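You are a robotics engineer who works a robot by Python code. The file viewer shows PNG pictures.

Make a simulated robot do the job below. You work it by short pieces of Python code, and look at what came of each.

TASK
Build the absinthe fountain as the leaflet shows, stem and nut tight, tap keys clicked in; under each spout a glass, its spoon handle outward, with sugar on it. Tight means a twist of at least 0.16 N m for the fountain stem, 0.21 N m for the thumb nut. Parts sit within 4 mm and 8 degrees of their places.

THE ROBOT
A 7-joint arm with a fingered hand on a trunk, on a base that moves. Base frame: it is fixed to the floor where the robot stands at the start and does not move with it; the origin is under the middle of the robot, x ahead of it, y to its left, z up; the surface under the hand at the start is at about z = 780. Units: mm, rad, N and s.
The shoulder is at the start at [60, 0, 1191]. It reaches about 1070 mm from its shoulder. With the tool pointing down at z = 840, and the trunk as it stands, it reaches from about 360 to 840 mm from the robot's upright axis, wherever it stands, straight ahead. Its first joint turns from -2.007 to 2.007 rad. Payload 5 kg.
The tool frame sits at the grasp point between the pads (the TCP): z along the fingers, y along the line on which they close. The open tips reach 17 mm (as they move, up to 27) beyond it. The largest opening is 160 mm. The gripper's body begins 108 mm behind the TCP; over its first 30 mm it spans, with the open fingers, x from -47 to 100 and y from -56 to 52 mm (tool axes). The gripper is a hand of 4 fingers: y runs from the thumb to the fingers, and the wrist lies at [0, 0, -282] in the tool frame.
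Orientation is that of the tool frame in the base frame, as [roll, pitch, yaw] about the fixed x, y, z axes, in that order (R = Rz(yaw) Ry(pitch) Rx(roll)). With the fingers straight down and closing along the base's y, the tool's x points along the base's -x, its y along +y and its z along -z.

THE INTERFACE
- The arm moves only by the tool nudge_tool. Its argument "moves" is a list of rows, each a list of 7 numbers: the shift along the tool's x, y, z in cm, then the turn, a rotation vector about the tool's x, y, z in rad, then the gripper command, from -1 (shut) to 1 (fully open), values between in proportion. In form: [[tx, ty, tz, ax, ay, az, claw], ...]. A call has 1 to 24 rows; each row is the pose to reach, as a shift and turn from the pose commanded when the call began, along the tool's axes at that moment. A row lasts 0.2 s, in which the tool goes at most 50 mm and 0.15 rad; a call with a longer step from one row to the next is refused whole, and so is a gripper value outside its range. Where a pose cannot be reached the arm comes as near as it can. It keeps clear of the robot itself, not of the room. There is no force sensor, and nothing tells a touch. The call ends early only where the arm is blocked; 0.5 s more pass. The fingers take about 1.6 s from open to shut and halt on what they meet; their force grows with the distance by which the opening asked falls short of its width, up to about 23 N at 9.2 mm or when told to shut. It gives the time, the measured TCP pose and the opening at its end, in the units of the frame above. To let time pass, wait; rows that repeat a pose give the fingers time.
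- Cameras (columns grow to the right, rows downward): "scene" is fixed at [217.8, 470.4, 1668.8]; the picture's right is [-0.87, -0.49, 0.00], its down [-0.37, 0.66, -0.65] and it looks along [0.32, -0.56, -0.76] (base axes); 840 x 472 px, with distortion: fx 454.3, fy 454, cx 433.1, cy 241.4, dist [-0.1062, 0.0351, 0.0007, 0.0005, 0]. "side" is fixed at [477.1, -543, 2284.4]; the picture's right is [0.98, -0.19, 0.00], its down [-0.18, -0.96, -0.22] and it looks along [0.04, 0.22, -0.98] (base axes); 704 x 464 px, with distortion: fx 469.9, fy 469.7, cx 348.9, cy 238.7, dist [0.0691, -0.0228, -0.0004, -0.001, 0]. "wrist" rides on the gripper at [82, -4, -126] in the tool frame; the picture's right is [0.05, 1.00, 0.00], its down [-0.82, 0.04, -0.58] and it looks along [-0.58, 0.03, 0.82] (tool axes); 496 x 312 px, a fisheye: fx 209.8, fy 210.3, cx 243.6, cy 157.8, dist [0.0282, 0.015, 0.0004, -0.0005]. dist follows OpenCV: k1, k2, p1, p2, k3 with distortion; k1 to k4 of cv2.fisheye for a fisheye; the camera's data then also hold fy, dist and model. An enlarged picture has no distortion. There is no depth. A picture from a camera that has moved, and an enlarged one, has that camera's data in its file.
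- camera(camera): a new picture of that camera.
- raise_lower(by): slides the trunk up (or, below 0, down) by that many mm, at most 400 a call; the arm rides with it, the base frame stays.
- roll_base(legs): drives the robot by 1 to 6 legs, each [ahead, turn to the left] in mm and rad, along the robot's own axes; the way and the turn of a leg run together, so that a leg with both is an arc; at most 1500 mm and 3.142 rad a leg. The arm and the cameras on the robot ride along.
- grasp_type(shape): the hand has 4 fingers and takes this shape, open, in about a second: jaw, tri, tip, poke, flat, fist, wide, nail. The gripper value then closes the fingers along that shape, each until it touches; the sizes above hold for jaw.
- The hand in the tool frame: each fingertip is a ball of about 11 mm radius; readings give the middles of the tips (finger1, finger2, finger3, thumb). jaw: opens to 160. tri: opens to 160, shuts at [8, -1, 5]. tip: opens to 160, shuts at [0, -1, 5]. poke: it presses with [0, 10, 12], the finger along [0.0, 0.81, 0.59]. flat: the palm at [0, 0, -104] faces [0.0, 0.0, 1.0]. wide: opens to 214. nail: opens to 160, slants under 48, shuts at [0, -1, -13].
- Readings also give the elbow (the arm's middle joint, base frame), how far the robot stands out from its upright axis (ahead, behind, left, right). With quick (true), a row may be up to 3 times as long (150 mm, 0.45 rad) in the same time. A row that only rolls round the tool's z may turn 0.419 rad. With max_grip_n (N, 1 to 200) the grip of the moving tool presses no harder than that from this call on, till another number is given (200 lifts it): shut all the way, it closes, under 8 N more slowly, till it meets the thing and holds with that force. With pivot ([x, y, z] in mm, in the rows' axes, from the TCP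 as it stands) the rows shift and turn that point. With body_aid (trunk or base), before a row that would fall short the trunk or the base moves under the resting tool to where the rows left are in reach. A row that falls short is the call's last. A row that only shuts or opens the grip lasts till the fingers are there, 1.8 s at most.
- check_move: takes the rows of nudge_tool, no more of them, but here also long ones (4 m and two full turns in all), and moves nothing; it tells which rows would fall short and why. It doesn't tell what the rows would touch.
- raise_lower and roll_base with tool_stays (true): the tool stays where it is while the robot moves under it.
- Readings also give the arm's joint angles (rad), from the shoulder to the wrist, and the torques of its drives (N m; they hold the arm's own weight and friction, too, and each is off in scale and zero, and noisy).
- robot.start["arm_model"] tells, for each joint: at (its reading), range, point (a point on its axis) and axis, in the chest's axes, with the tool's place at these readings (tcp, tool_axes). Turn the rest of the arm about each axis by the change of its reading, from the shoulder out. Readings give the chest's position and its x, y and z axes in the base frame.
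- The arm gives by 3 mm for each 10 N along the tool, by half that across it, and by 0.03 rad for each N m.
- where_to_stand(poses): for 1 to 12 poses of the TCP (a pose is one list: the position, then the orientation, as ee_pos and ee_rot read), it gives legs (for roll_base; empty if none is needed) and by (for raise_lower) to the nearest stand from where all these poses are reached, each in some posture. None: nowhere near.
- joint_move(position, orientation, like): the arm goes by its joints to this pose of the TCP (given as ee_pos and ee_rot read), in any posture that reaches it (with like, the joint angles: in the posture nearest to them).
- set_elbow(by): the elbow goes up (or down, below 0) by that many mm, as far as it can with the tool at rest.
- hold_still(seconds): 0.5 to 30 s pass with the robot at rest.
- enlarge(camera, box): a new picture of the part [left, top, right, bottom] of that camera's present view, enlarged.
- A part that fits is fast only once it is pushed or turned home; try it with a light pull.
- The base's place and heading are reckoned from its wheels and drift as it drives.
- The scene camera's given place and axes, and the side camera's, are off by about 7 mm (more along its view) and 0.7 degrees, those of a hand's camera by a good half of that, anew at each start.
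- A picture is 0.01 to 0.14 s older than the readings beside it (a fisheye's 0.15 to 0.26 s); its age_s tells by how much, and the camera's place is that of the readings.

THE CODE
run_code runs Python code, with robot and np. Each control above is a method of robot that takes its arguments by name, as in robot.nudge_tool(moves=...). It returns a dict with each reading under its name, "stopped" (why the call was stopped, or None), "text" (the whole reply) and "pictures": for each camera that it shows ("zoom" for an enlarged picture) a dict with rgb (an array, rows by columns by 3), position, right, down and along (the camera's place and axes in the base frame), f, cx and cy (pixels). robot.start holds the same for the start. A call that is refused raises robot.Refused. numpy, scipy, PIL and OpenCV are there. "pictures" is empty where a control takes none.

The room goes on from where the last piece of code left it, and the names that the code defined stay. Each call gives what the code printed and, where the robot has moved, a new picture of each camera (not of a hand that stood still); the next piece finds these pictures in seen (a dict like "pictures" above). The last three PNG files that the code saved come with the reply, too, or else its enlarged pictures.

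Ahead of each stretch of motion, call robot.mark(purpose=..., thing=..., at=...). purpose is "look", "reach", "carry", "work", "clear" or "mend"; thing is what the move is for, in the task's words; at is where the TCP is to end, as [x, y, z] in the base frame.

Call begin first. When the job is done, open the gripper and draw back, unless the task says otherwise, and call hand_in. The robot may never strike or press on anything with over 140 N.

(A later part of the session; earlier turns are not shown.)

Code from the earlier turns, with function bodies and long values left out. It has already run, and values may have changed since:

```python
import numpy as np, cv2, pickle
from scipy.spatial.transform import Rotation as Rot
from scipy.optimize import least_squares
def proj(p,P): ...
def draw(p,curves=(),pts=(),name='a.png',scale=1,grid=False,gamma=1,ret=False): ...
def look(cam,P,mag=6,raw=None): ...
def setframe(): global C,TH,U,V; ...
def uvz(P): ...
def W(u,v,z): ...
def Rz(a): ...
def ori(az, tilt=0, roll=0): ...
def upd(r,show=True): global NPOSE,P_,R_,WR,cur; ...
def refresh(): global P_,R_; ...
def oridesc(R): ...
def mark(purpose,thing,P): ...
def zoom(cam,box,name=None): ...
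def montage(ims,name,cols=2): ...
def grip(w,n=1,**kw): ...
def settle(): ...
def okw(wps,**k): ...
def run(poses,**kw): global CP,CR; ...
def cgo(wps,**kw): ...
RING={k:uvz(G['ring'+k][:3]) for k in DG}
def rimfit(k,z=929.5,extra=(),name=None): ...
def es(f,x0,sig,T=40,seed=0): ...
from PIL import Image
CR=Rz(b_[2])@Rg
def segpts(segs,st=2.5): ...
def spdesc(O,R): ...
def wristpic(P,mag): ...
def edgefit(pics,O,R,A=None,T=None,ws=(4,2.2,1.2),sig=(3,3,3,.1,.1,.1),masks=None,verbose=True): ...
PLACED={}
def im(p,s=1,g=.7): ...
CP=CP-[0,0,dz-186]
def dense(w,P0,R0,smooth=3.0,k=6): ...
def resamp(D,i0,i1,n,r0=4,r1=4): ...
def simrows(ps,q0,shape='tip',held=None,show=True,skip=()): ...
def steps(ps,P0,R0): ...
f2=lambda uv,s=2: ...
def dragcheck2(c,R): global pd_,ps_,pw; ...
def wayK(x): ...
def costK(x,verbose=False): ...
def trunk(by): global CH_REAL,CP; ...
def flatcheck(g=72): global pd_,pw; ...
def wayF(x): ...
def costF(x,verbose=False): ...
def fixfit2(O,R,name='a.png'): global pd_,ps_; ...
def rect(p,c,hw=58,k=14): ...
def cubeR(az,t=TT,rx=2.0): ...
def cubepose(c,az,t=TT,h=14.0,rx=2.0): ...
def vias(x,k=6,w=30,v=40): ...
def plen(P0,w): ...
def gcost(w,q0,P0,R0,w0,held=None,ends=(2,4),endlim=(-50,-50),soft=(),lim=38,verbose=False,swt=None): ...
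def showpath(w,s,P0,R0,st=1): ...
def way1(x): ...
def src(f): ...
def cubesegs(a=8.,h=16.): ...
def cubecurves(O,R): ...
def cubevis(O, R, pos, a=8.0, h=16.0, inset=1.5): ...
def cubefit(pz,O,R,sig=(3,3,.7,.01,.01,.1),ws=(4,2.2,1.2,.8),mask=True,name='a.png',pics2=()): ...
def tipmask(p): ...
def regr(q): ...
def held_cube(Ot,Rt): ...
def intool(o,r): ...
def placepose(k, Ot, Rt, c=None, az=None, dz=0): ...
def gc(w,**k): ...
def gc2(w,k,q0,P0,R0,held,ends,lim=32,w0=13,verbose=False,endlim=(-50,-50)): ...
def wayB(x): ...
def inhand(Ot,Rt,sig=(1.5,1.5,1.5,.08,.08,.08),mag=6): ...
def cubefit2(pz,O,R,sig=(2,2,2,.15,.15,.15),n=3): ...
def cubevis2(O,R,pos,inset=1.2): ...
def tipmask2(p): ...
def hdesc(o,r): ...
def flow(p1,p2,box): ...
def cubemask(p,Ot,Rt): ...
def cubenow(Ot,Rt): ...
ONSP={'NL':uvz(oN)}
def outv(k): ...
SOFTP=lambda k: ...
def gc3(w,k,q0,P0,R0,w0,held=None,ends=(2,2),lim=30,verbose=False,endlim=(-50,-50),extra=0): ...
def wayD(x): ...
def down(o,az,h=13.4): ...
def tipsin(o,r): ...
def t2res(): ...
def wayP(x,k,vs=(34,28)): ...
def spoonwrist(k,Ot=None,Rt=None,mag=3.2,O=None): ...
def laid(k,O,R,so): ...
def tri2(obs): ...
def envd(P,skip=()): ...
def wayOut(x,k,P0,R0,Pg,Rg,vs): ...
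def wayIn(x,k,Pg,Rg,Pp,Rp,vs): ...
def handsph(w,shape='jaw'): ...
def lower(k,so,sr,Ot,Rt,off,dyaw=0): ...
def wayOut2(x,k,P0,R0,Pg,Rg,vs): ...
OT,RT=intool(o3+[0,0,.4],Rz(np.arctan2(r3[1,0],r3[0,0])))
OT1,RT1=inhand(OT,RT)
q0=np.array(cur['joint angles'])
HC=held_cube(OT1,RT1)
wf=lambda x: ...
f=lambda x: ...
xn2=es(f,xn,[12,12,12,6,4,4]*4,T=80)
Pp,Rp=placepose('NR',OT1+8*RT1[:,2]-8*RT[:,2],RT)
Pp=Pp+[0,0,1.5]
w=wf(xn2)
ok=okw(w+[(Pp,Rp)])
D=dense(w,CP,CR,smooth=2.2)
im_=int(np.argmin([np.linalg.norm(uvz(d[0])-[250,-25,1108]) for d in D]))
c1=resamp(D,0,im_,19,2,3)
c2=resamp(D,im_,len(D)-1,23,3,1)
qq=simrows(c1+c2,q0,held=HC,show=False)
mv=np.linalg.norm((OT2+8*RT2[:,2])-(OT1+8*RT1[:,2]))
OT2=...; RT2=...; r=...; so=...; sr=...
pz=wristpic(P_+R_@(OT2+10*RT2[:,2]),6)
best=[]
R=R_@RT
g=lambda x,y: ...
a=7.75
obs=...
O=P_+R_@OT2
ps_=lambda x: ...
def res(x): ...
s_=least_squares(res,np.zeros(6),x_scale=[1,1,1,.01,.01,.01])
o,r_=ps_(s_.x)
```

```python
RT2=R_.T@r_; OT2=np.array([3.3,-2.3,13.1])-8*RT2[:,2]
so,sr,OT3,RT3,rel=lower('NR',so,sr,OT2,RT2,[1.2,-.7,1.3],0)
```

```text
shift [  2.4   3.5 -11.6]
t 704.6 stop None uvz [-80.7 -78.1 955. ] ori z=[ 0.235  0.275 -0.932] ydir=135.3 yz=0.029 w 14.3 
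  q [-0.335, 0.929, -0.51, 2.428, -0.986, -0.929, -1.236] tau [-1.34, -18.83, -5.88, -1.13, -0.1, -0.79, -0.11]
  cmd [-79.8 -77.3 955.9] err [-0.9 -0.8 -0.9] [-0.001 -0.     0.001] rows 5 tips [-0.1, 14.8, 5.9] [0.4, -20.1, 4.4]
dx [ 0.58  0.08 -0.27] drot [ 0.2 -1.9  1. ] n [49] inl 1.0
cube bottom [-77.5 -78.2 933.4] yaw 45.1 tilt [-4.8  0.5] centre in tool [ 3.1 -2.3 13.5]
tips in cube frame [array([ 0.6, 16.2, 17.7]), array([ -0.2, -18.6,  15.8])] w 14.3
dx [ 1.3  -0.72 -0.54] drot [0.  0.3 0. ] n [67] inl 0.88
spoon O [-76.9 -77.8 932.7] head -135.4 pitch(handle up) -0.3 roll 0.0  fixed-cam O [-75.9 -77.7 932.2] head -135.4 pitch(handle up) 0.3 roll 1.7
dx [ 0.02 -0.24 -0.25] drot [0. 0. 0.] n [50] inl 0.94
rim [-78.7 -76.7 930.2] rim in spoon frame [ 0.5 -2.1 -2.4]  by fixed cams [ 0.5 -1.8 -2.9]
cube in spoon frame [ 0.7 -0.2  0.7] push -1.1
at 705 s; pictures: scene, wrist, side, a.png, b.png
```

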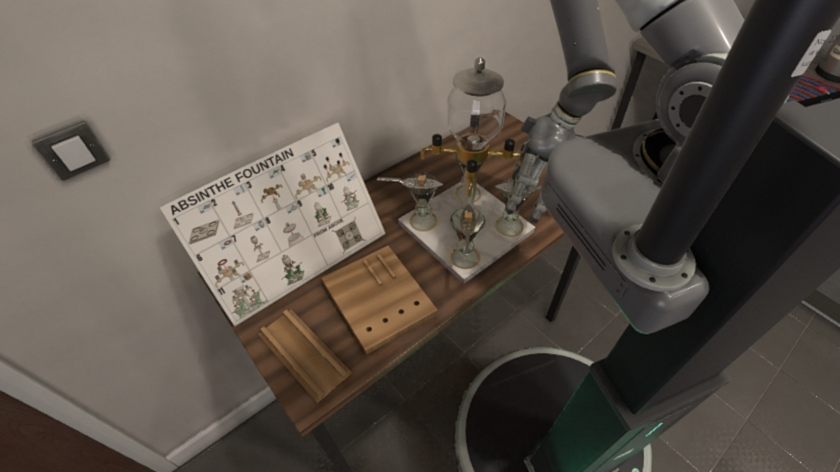

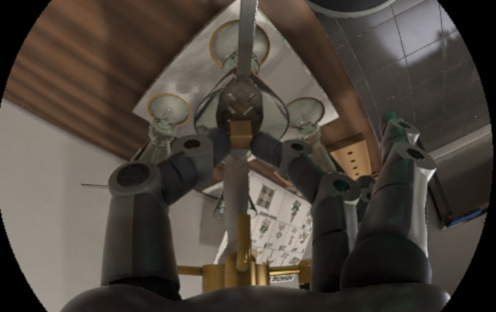

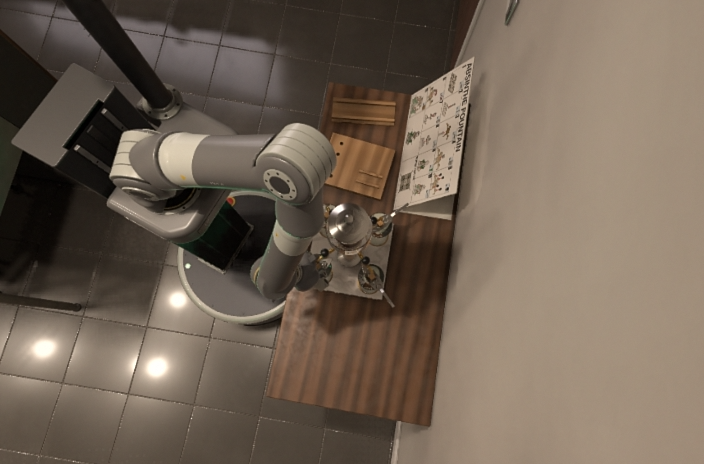

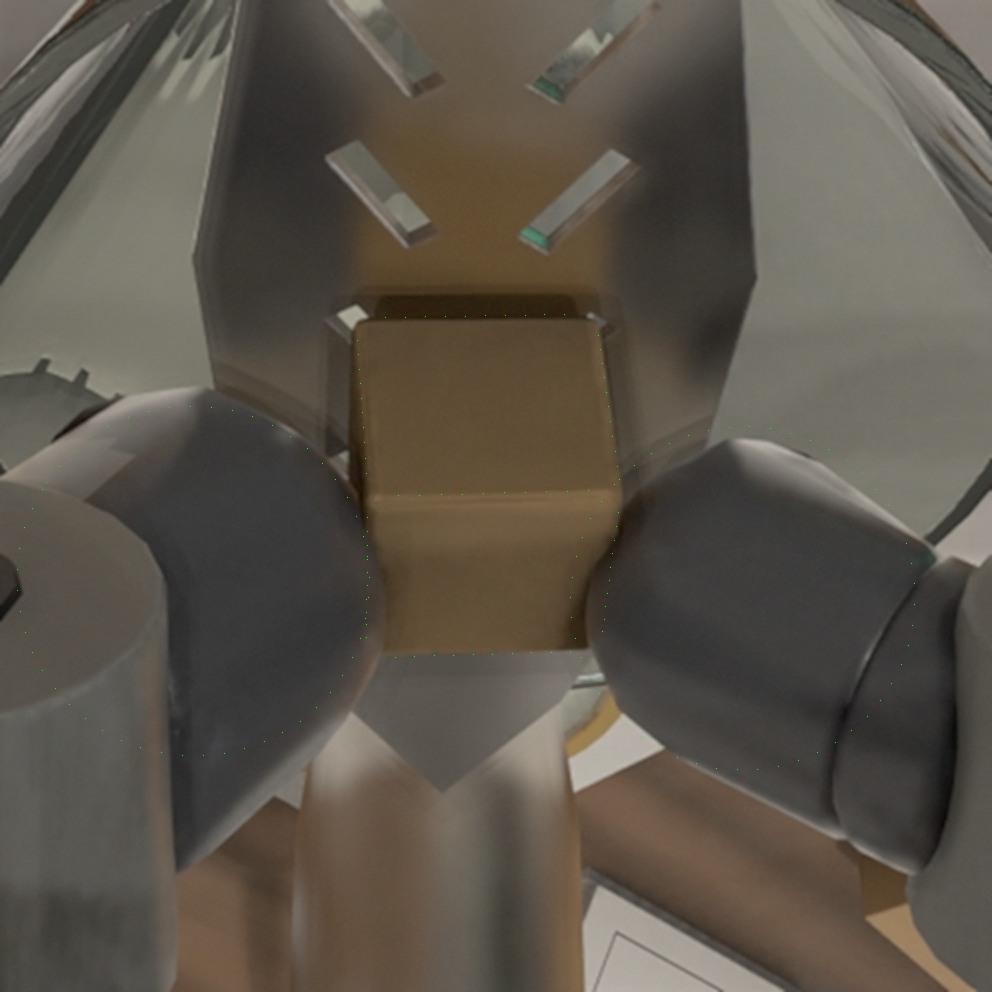

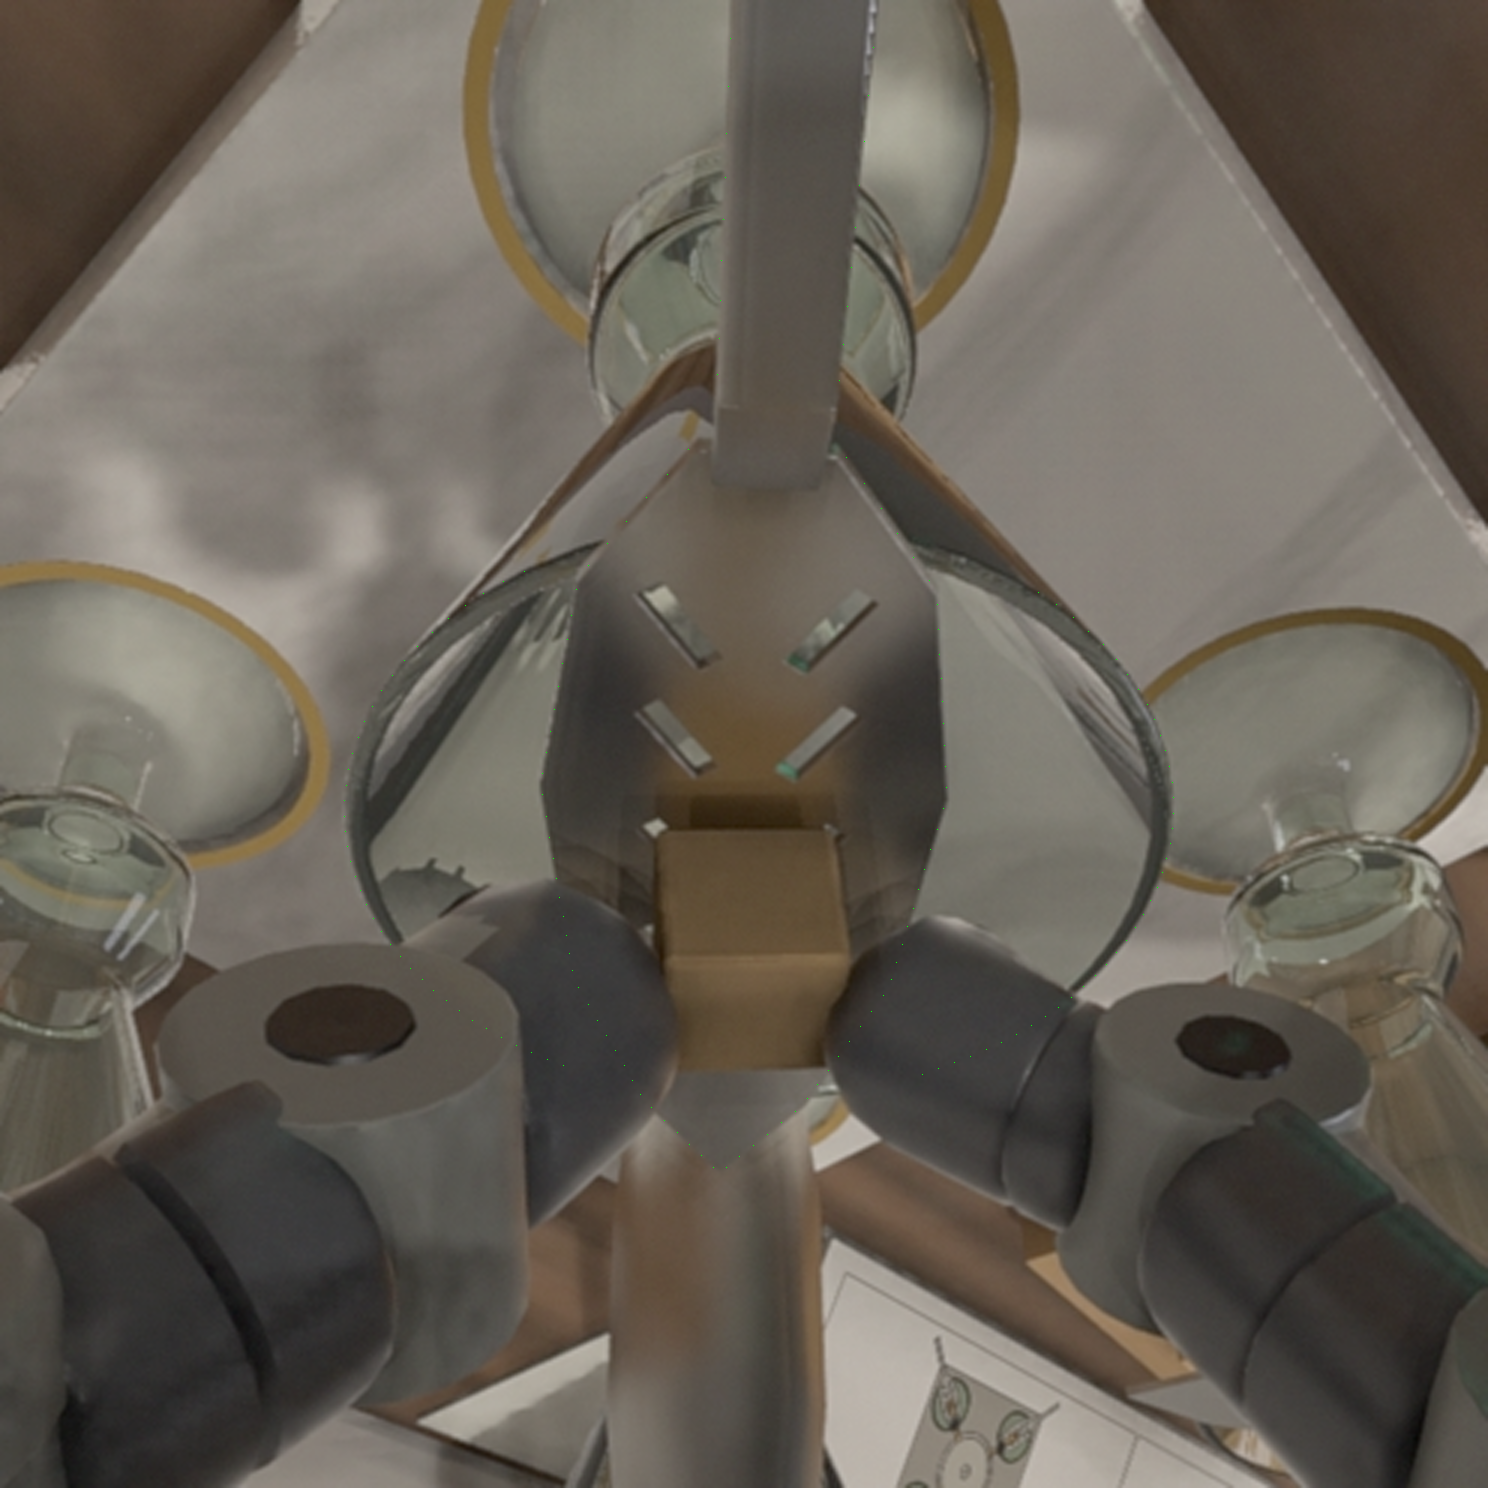

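```python
mark('clear','sugar cube',P_+outv('NR')*12+[0,0,17])
r=grip(28)
oNR,rNR=laid('NR',cubenow(OT3,RT3),R_@RT3,so)
ONSP['NR']=uvz(oNR)
```

```text
t 706.6 stop None uvz [-80.9 -78.2 955.1] ori z=[ 0.235  0.275 -0.932] ydir=135.3 yz=0.029 w 27.7 
  q [-0.335, 0.929, -0.511, 2.428, -0.986, -0.929, -1.236] tau [-1.55, -18.44, -6.31, -1.57, -0.21, -0.71, -0.08]
  cmd [-80.  -77.5 955.7] err [-0.8 -0.7 -0.6] [-0.001 -0.     0.001] rows 1 tips [0.2, 23.7, 5.1] [0.1, -26.7, 4.2]
dx [ 0.15 -0.06  0.25] drot [0.  0.2 0.1] n [81] inl 0.9
spoon O [-77.  -77.9 932.9] head -135.3 pitch(handle up) -0.2 roll 0.0  fixed-cam O [-75.9 -77.7 932.2] head -135.4 pitch(handle up) 0.3 roll 1.7
dx [-0.04 -0.14 -0.23] drot [-0.  0. -0.] n [45] inl 0.87
rim [-78.7 -76.8 930.5] rim in spoon frame [ 0.4 -2.  -2.4]  by fixed cams [ 0.5 -1.8 -2.9]
dx [-0.84  0.99  0.02] drot [ 0.  -0.3 -0.8] n [70] inl 0.79
cube bottom [-78.8 -78.1 932.9] yaw 44.3 tilt [-0.2 -0.2] centre in tool [ 3.7 -1.8 13.7]
cube in spoon frame [ 1.4 -1.1  0. ] cube-rim [-0.  -1.3  0. ]
at 707 s; pictures: scene, wrist, side, b.png, a.png
```

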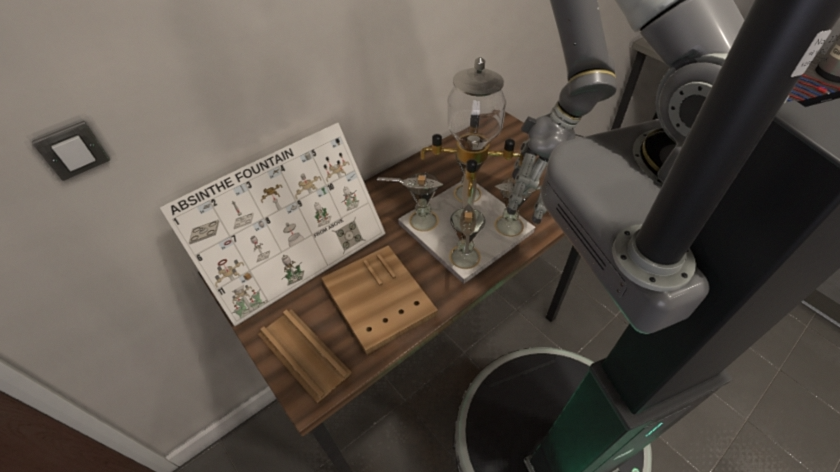

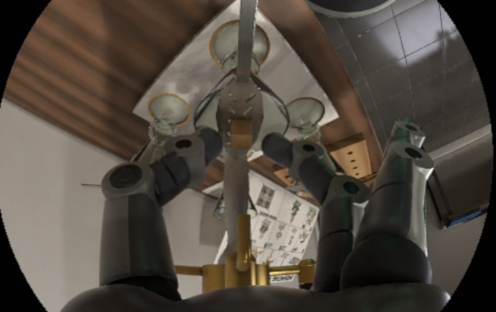

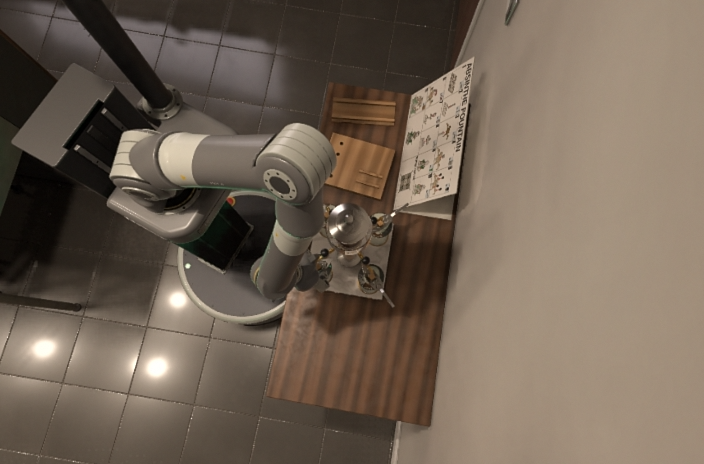

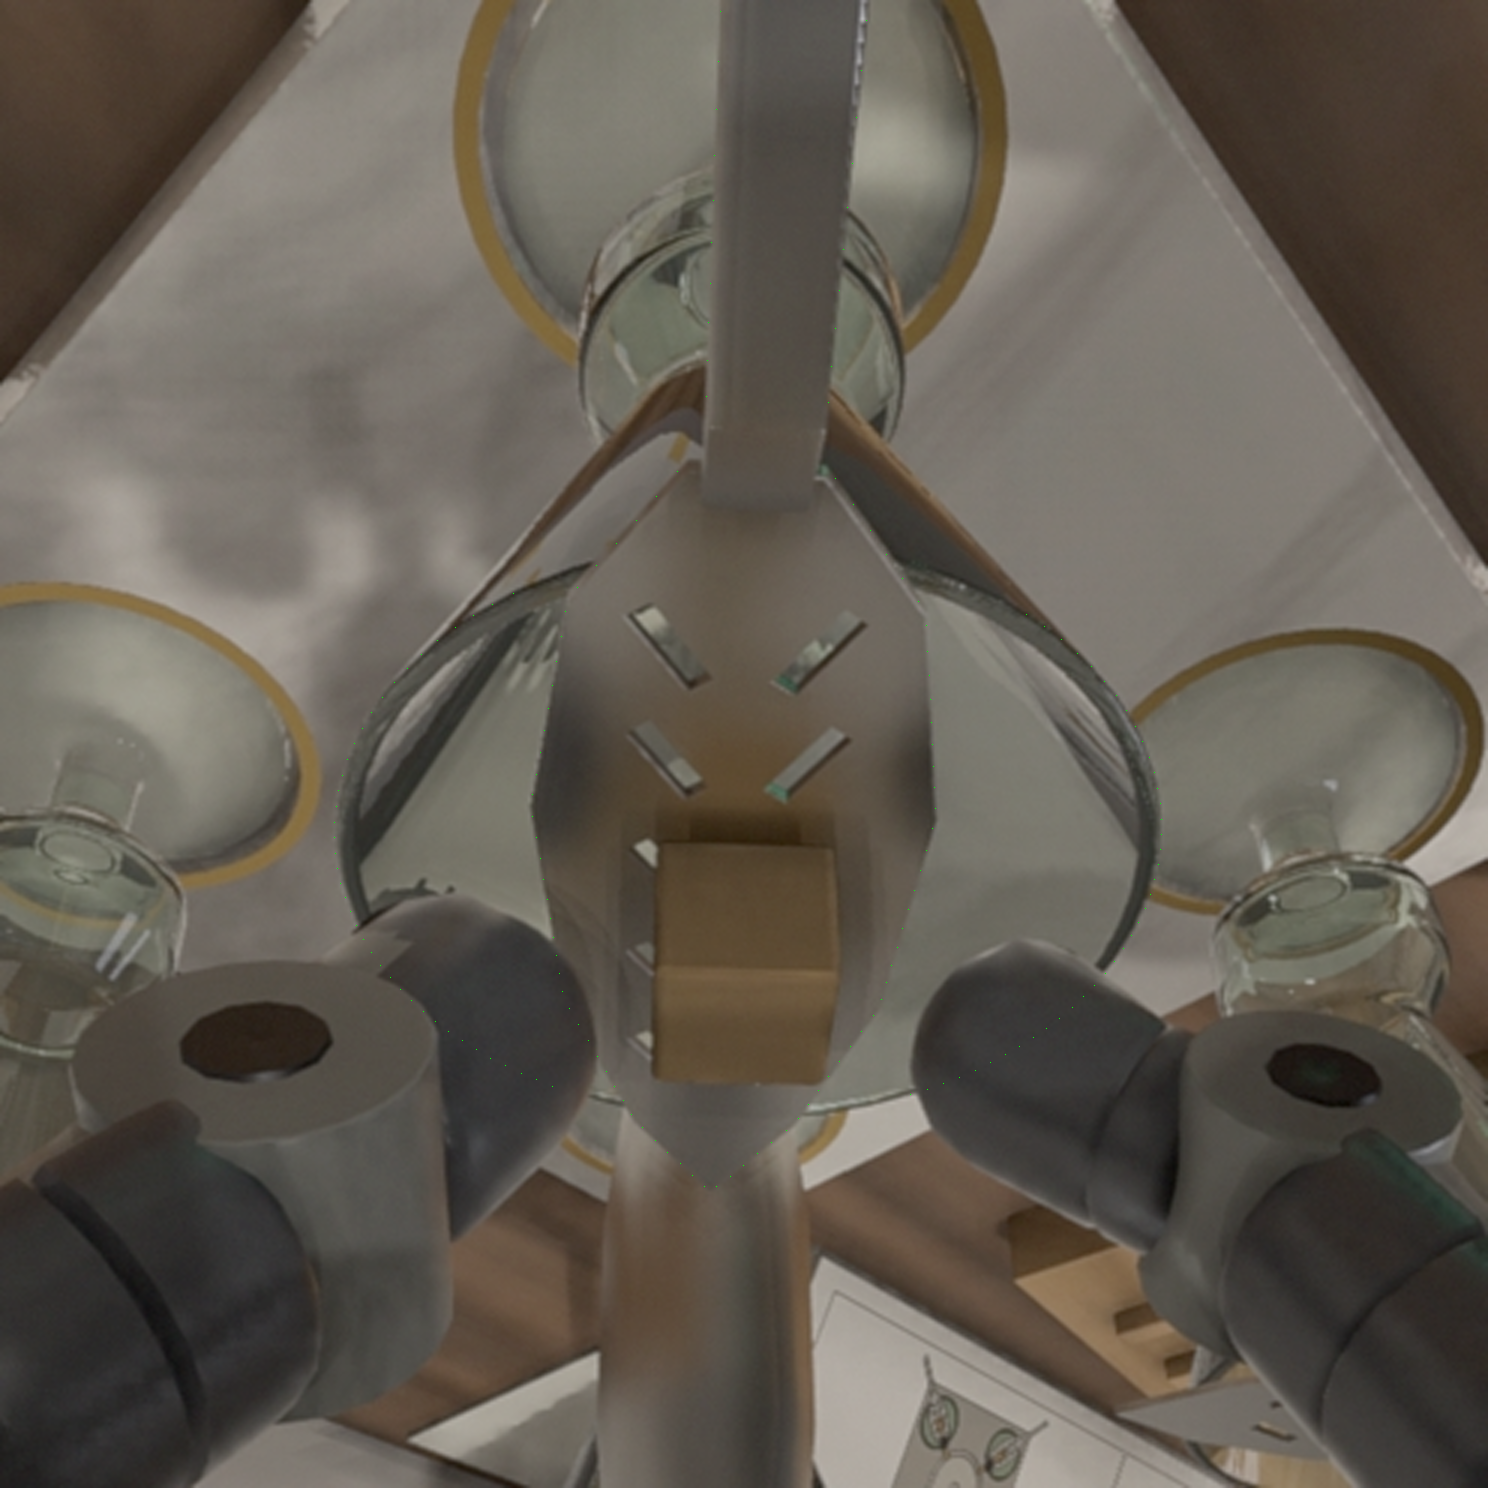

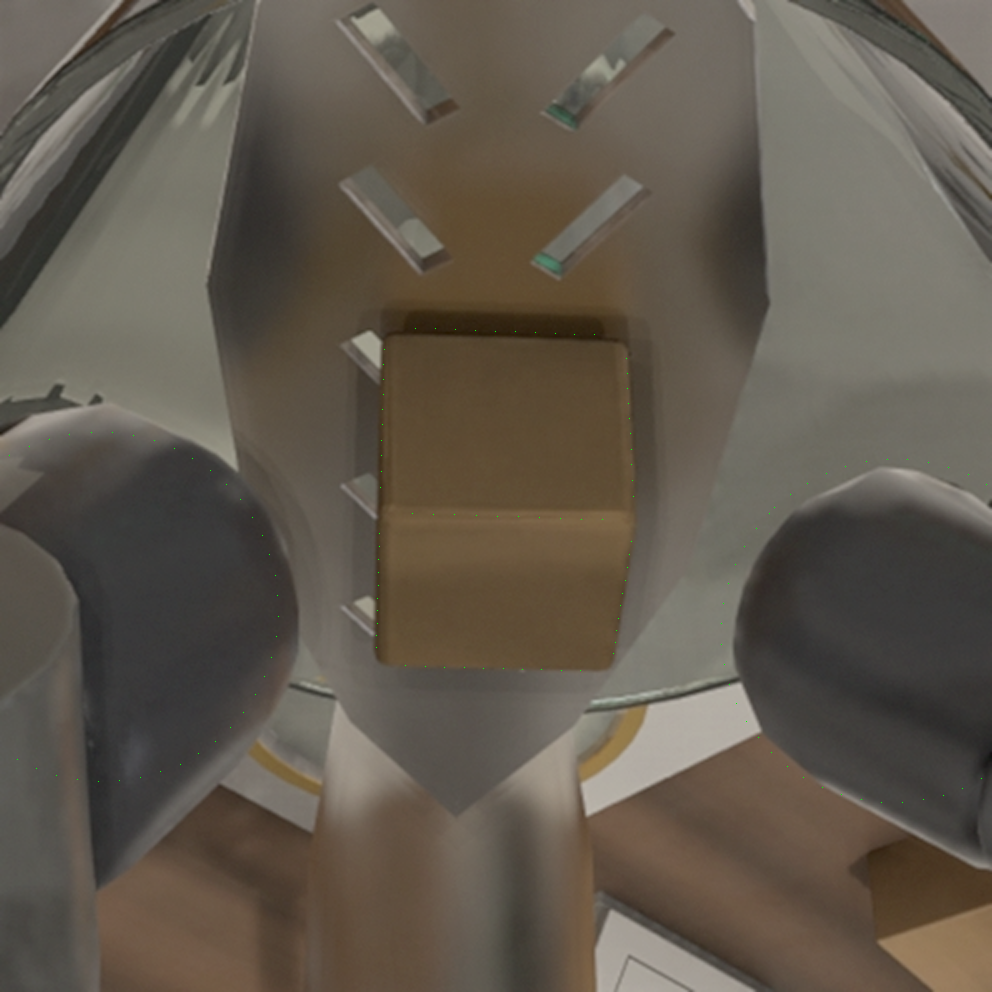

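```python
q0=np.array(cur['joint angles']); P0,R0=CP.copy(),CR.copy()
Pe,Re=W(-85,-345,1065),ori(62,22,0)
def wayE(x): return [(P0+outv('NR')*12+[0,0,17],R0,31,9),(P0+outv('NR')*27+[0,0,26],R0,31,20)]+[(a[0],a[1],45,26) for a in vias(x)]+[(Pe,Re,160,36)]
f=lambda x:gc3(wayE(x),'NR',q0,P0,R0,28,lim=40,ends=(2,1),endlim=(-50,40))[0]
xe=es(f,[-100,-170,1005,60,22,0],[8,12,8,6,4,4],T=25)
c,s=gc3(wayE(xe),'NR',q0,P0,R0,28,lim=40,verbose=True); showpath(wayE(xe),s,P0,R0); print(okw(wayE(xe)))
```

```text
evals 464 cost 27.5 [-133. -152.  994.   68.   20.   13.]
rows 14 err 0.4 marg 0.10 q [ 0.04  0.92 -0.81  1.88 -1.67 -1.36 -0.94] sw -36 dqmax 0.12 [(26, 0, 'palm/tapNR'), (27, 2, 'thumb/tapNR'), (30, 2, 'f0/tapNR'), (32, 0, 'f-30/tapNR'), (35, 0, 'box/tapNR'), (39, 0, 'box/stem')]
0 [-81. -78. 957.] min 5 thumb cubeNR [-0.34  0.92 -0.51  2.43 -0.98 -0.93 -1.24]
1 [-83. -81. 962.] min 7 thumb cubeNR [-0.34  0.91 -0.52  2.44 -1.   -0.93 -1.23]
2 [-87. -85. 969.] min 13 thumb cubeNR [-0.33  0.89 -0.54  2.45 -1.03 -0.93 -1.23]
3 [-95. -93. 978.] min 20 thumb cubeNR [-0.32  0.87 -0.57  2.47 -1.07 -0.94 -1.22]
4 [-108. -111.  985.] min 35 f0 spoonNR [-0.29  0.86 -0.61  2.46 -1.17 -0.96 -1.22]
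5 [-121. -132.  990.] min 36 f0 spoonNR [-0.27  0.87 -0.67  2.42 -1.29 -0.99 -1.2 ]
6 [-130. -156.  996.] min 38 f0 spoonNR [-0.24  0.88 -0.72  2.38 -1.4  -1.02 -1.19]
7 [-125. -187. 1007.] min 47 f0 spoonNR [-0.21  0.88 -0.75  2.31 -1.47 -1.07 -1.15]
8 [-117. -219. 1019.] min 66 f0 spoonNR [-0.16  0.88 -0.78  2.24 -1.54 -1.12 -1.1 ]
9 [-108. -251. 1031.] min 91 f0 spoonNR [-0.11  0.89 -0.8   2.16 -1.58 -1.18 -1.06]
10 [-100. -284. 1043.] min 118 f0 spoonNR [-0.06  0.9  -0.81  2.07 -1.62 -1.24 -1.02]
11 [ -92. -316. 1054.] min 146 f0 spoonNR [-0.01  0.91 -0.82  1.97 -1.65 -1.31 -0.98]
12 [ -86. -341. 1063.] min 168 f-30 spoonNR [ 0.03  0.92 -0.81  1.9  -1.66 -1.35 -0.94]
13 [ -85. -345. 1065.] min 172 f-30 spoonNR [ 0.04  0.92 -0.81  1.88 -1.67 -1.36 -0.94]
(True, 'every row is in reach')
at 707 s; pictures: scene, wrist, side
```

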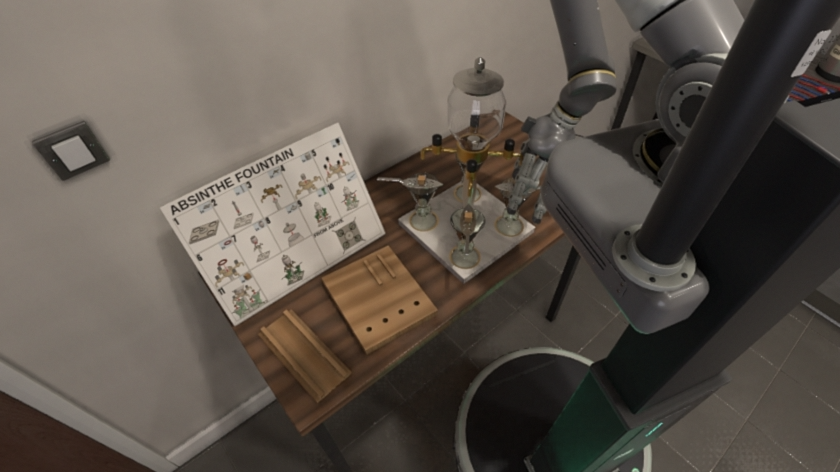

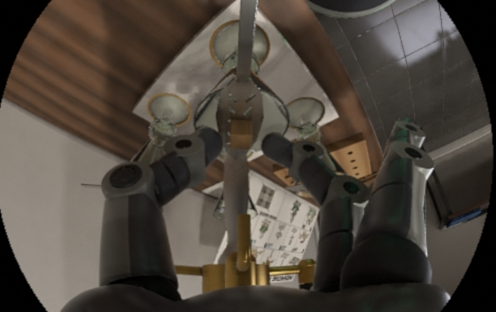

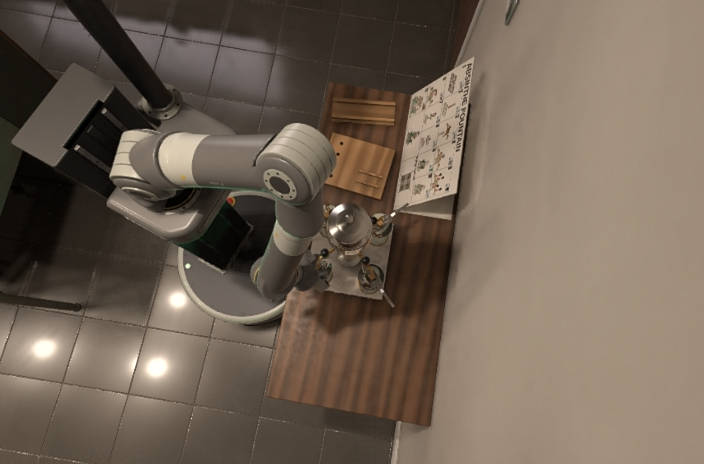

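```python
mark('clear','absinthe fountain',Pe)
r=cgo(wayE(xe)); settle()
Image.fromarray(im(look('scene',W(0,0,1010),2.1),2)).save('a.png')
Image.fromarray(im(look('side',W(0,0,950),3.6),2.3)).save('b.png')
Image.fromarray(im(wristpic(W(0,0,960),2.2),3)).save('c.png')
```

```text
t 709.9 stop None uvz [ -85.2 -344.5 1061.8] ori z=[ 0.175  0.331 -0.927] ydir=151.8 yz=0.002 w 146.5 
  q [0.04, 0.925, -0.813, 1.881, -1.663, -1.367, -0.934] tau [-2.12, -23.1, -10.47, -6.55, -0.02, -0.55, -0.09]
  cmd [ -85. -345. 1065.] err [-0.2  0.5 -3.2] [ 0.001  0.002 -0.003] rows 14 tips [0.5, 89.1, 6.0] [-0.1, -89.0, 4.9]
at 710 s; pictures: scene, wrist, side, a.png, b.png, c.png
```

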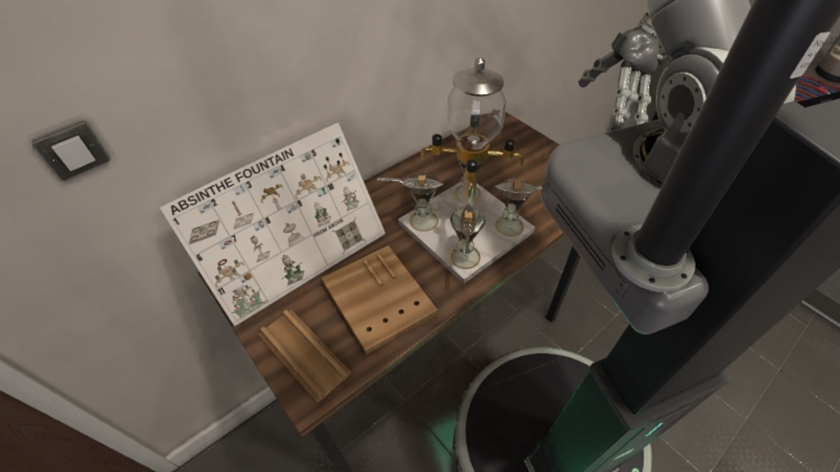

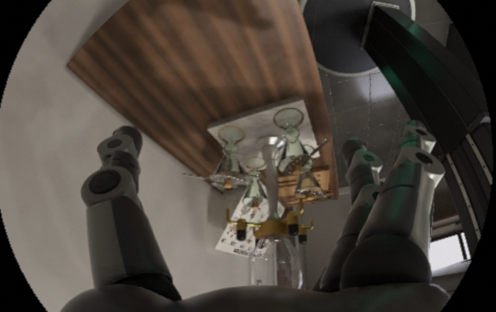

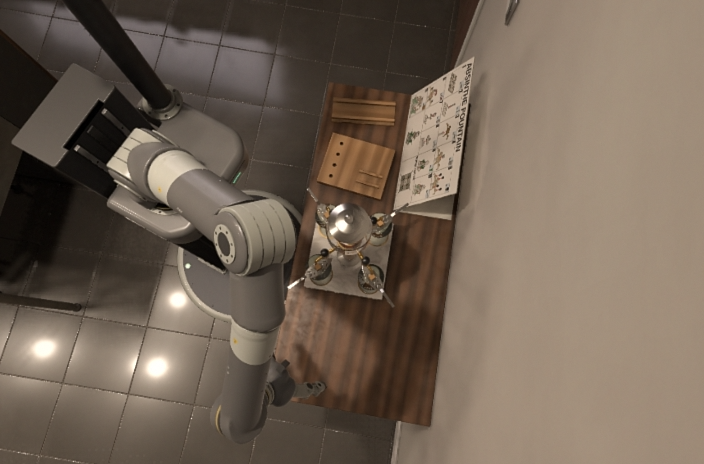

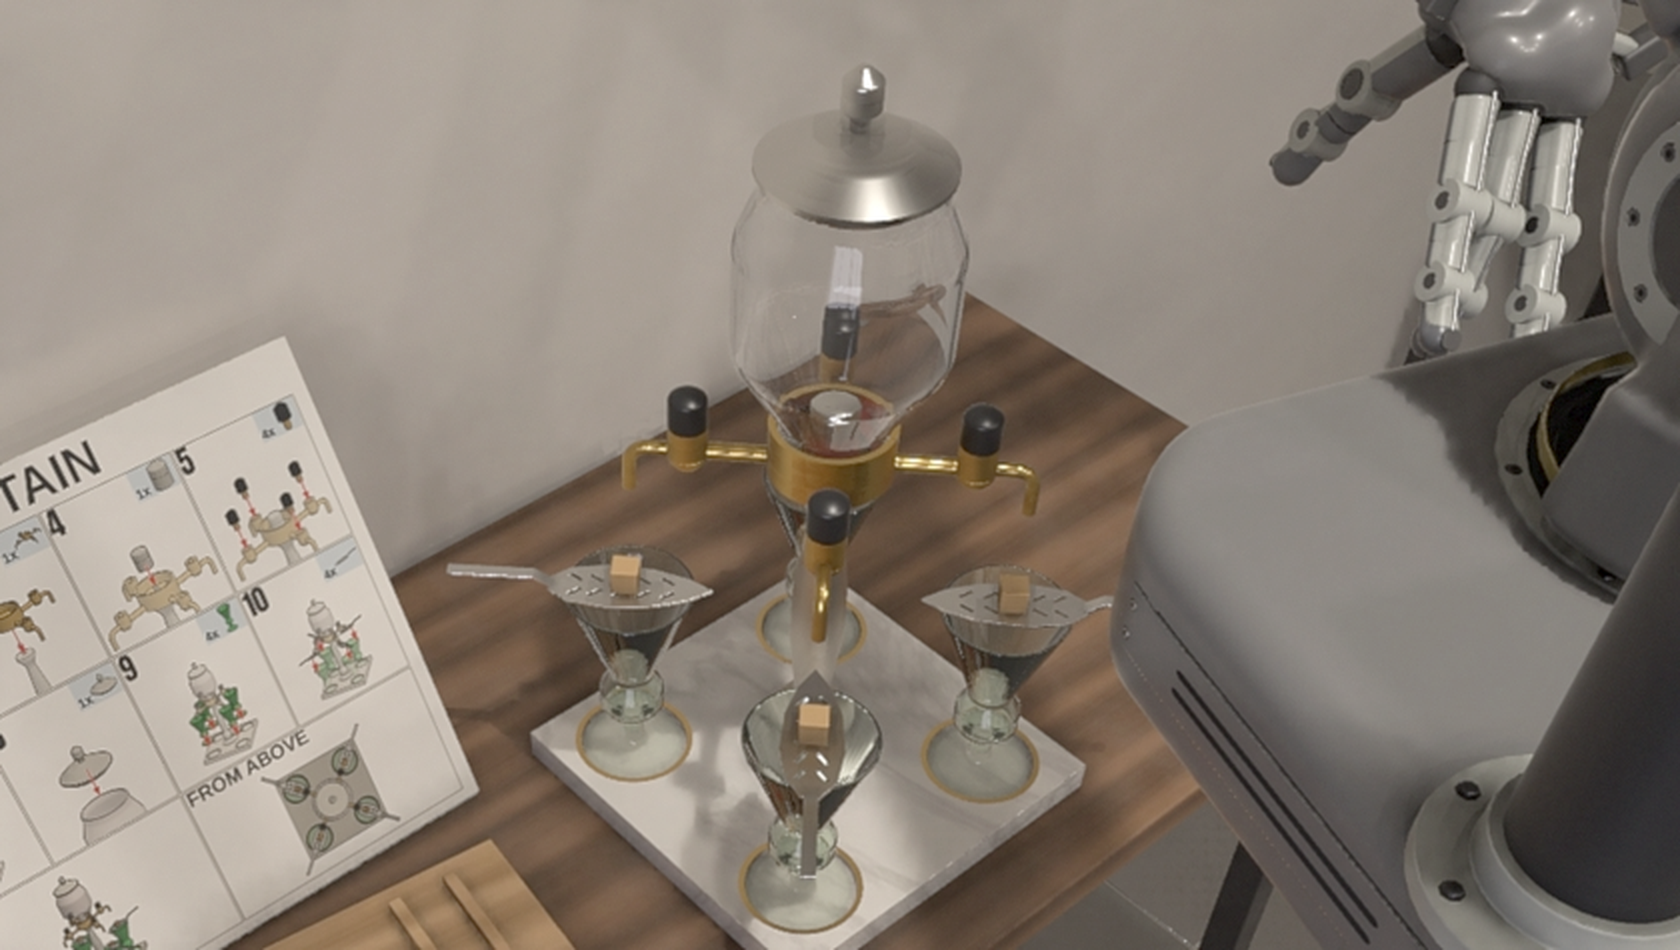

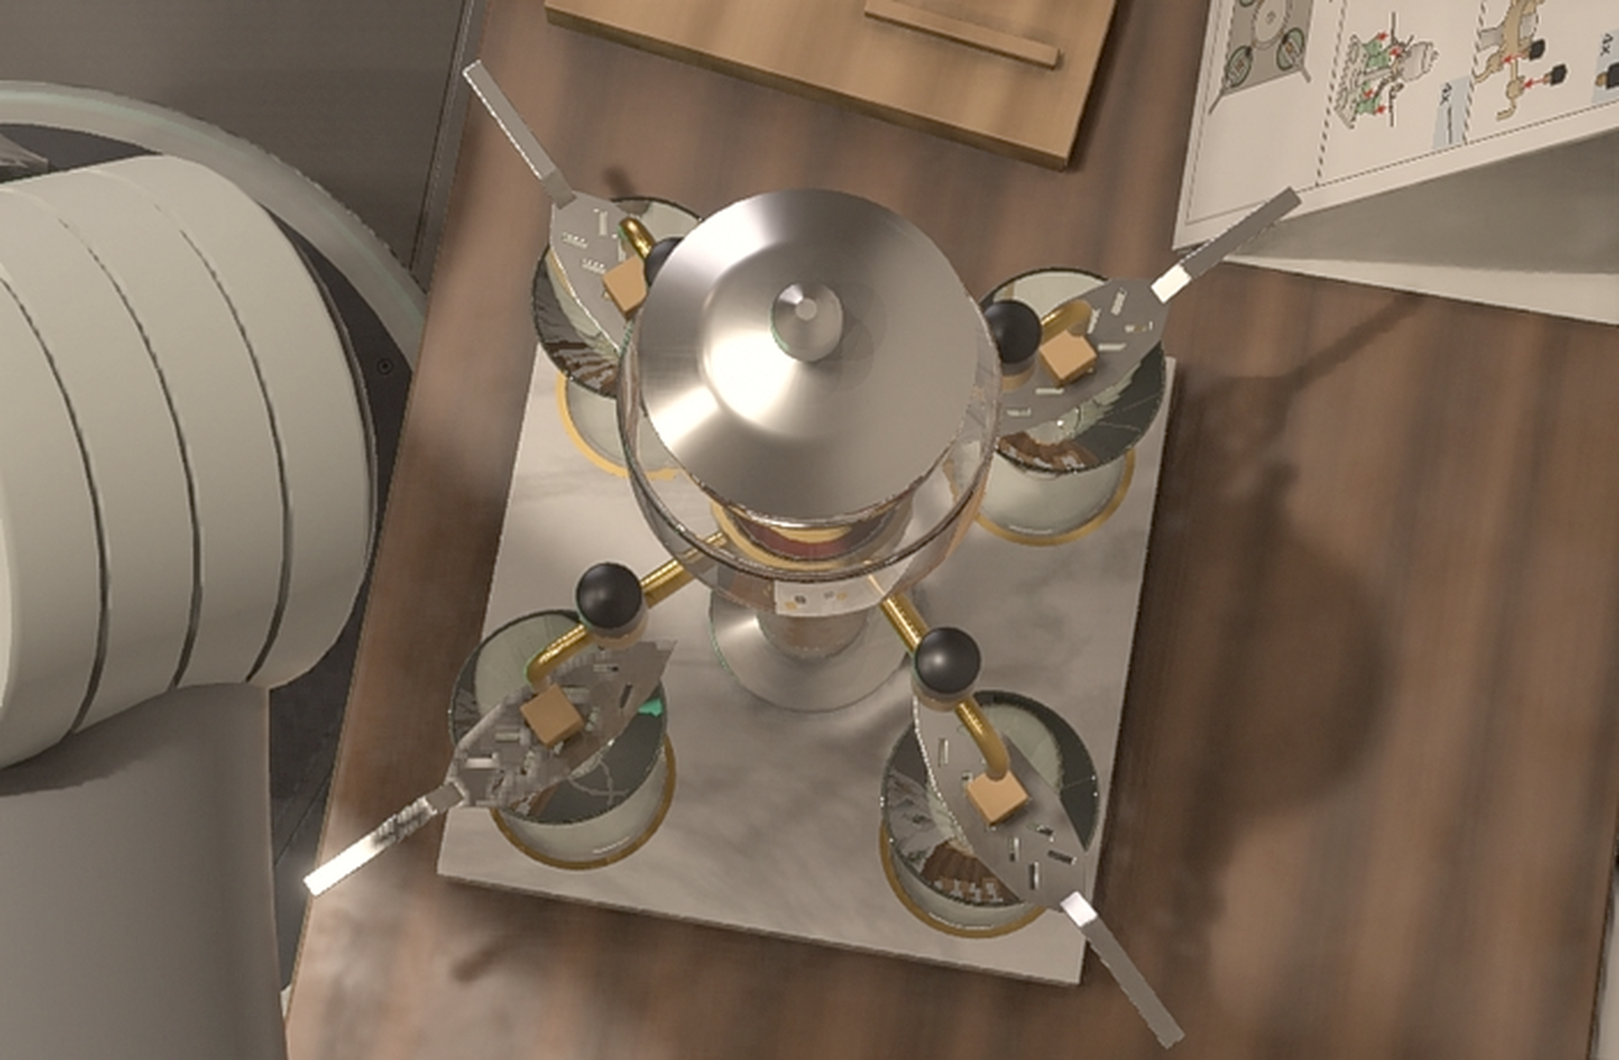

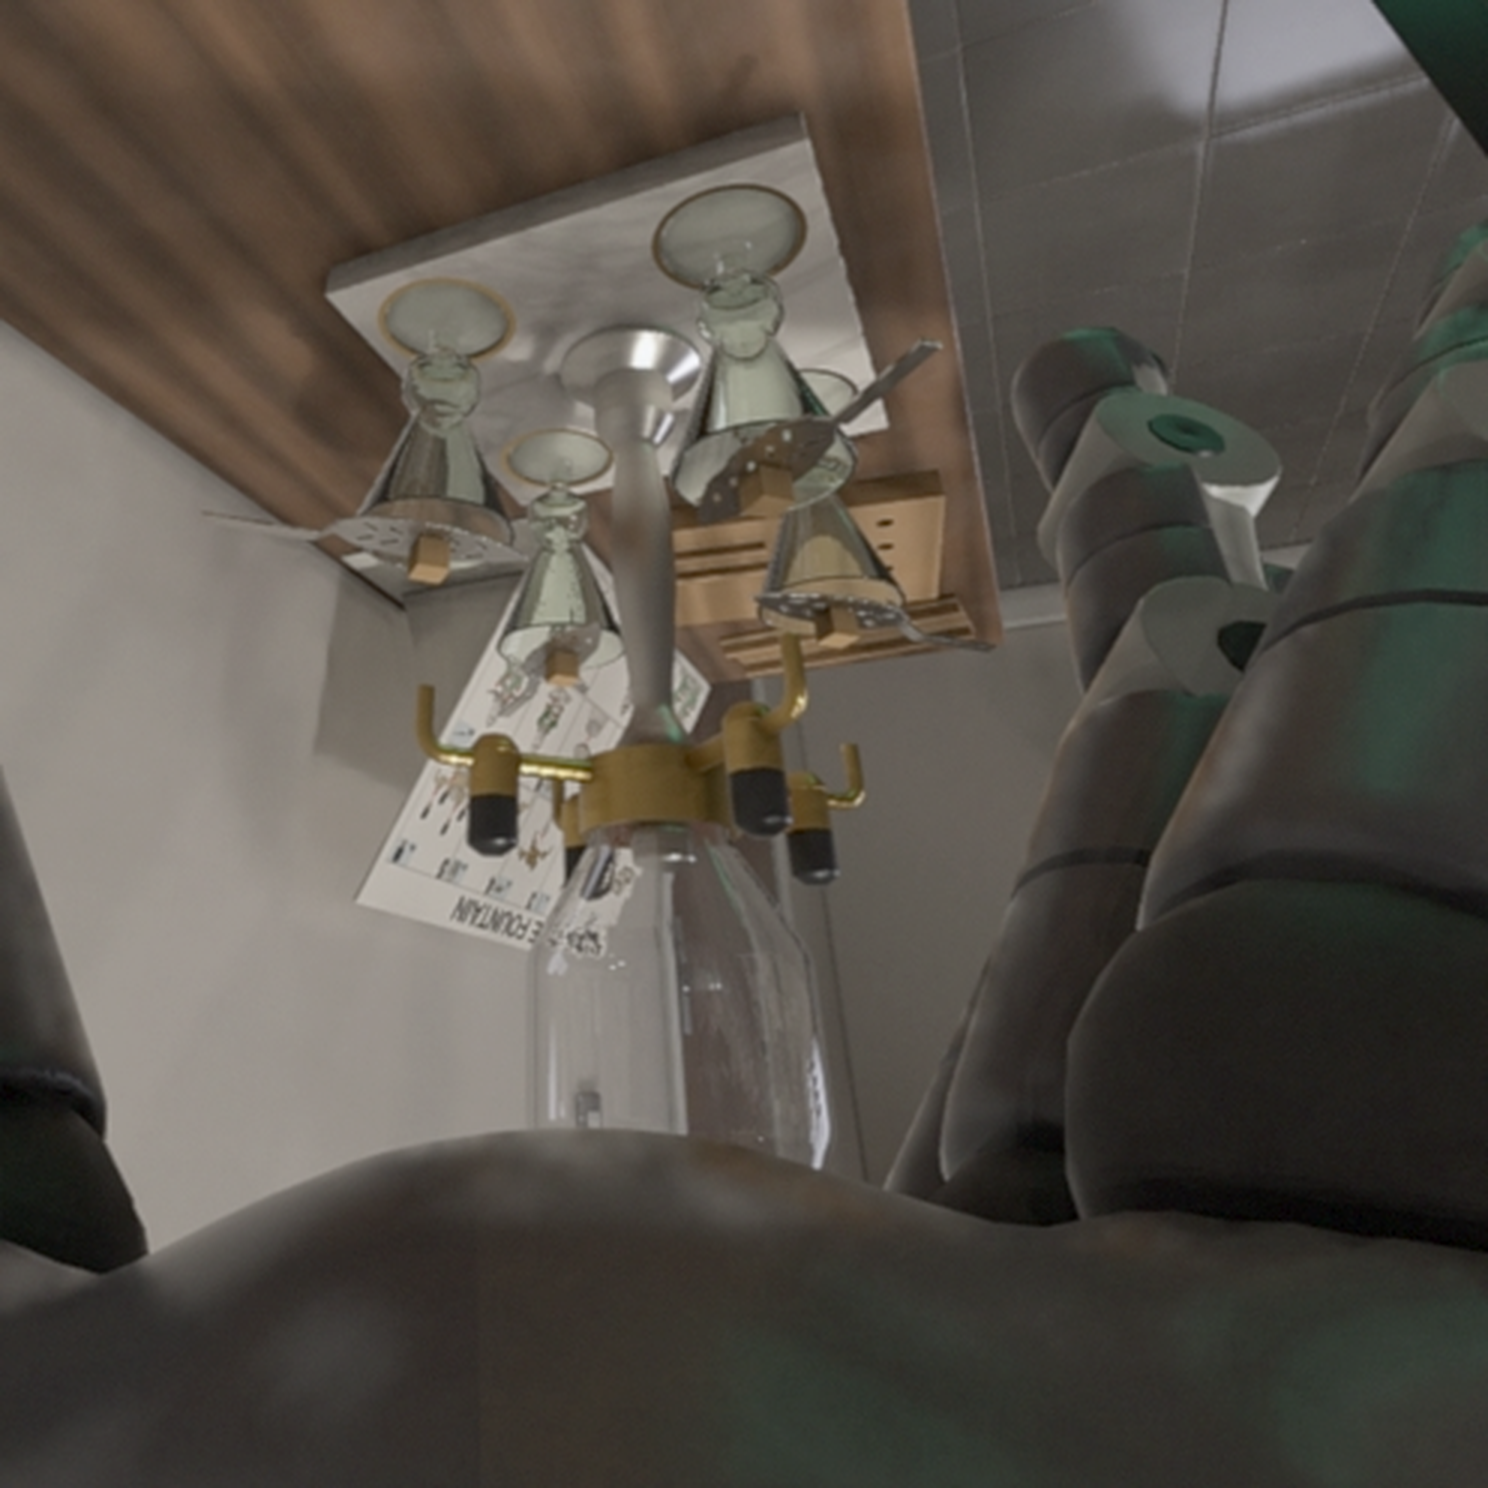

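```python
ims=[]
for k in ('NL','FL','FR','NR'):
    c=rimfit(k)
    O,R=PLACED[k]; R=Rz(np.arctan2(R[1,0],R[0,0]))
    cams=['side'] if k=='FR' else ['side','scene']
    pics=[look(cm,O+R@[25,0,0],9 if cm=='side' else 7) for cm in cams]
    o,r=edgefit(pics,O,R,ws=(2.5,1.5,1),sig=(2,2,.5,.01,.01,.05),verbose=False)
    pics=[look(cm,O+[0,0,8],14 if cm=='side' else 12) for cm in cams]
    O2=W(*ONSP[k][:2],932.); os_=[]
    for p in pics:
        A,T=segpts(cubevis(O2,R,p['position']),1.5)
        o2,r2=edgefit([p],O2,R,A,T,ws=(3,1.8,1),sig=(2,2,.2,.005,.005,.08),verbose=False); os_.append((uvz(o2)[:2].round(1),round(np.degrees(np.arctan2(r2[1,0],r2[0,0])-TH),1)))
        if len(os_)==1: ims.append(draw(p,[o2+A@r2.T],ret=True,gamma=.7,scale=1.3))
    print('  ring',RING[k][:2].round(1),'spoon',spdesc(o,r),'cube',os_)
montage(ims,'m.png')
pl=zoom('scene',[325,212,375,256]); Image.fromarray(im(pl,2,.8)).save('a.png')
```

```text
NL rim [-77.75  79.87 929.35] 0.52
  ring [-78.3  78.3] spoon O [-77.7  78.9 932.4] head 135.0 pitch(handle up) -0.2 roll -0.1 cube [(array([-79. ,  80.5]), np.float64(132.5)), (array([-78.2,  79.7]), np.float64(133.7))]
FL rim [ 78.7   79.21 929.33] 0.69
  ring [78.3 78.3] spoon O [ 78.2  81.1 932. ] head 45.2 pitch(handle up) 0.1 roll -1.1 cube [(array([79.5, 82.1]), np.float64(42.7)), (array([79.8, 81.2]), np.float64(43.8))]
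FR rim [ 78.83 -79.19 928.22] 0.55
  ring [ 78.3 -78.3] spoon O [ 80.5 -78.7 931. ] head -45.0 pitch(handle up) -0.1 roll 0.1 cube [(array([ 80.4, -79.2]), np.float64(-45.8))]
NR rim [-77.56 -76.81 929.44] 0.54
  ring [-78.3 -78.3] spoon O [-75.9 -78.2 932. ] head -135.5 pitch(handle up) 0.3 roll 1.0 cube [(array([-78.5, -78.5]), np.float64(-135.4)), (array([-78. , -79.6]), np.float64(-135.7))]
at 710 s; pictures: m.png, a.png
```

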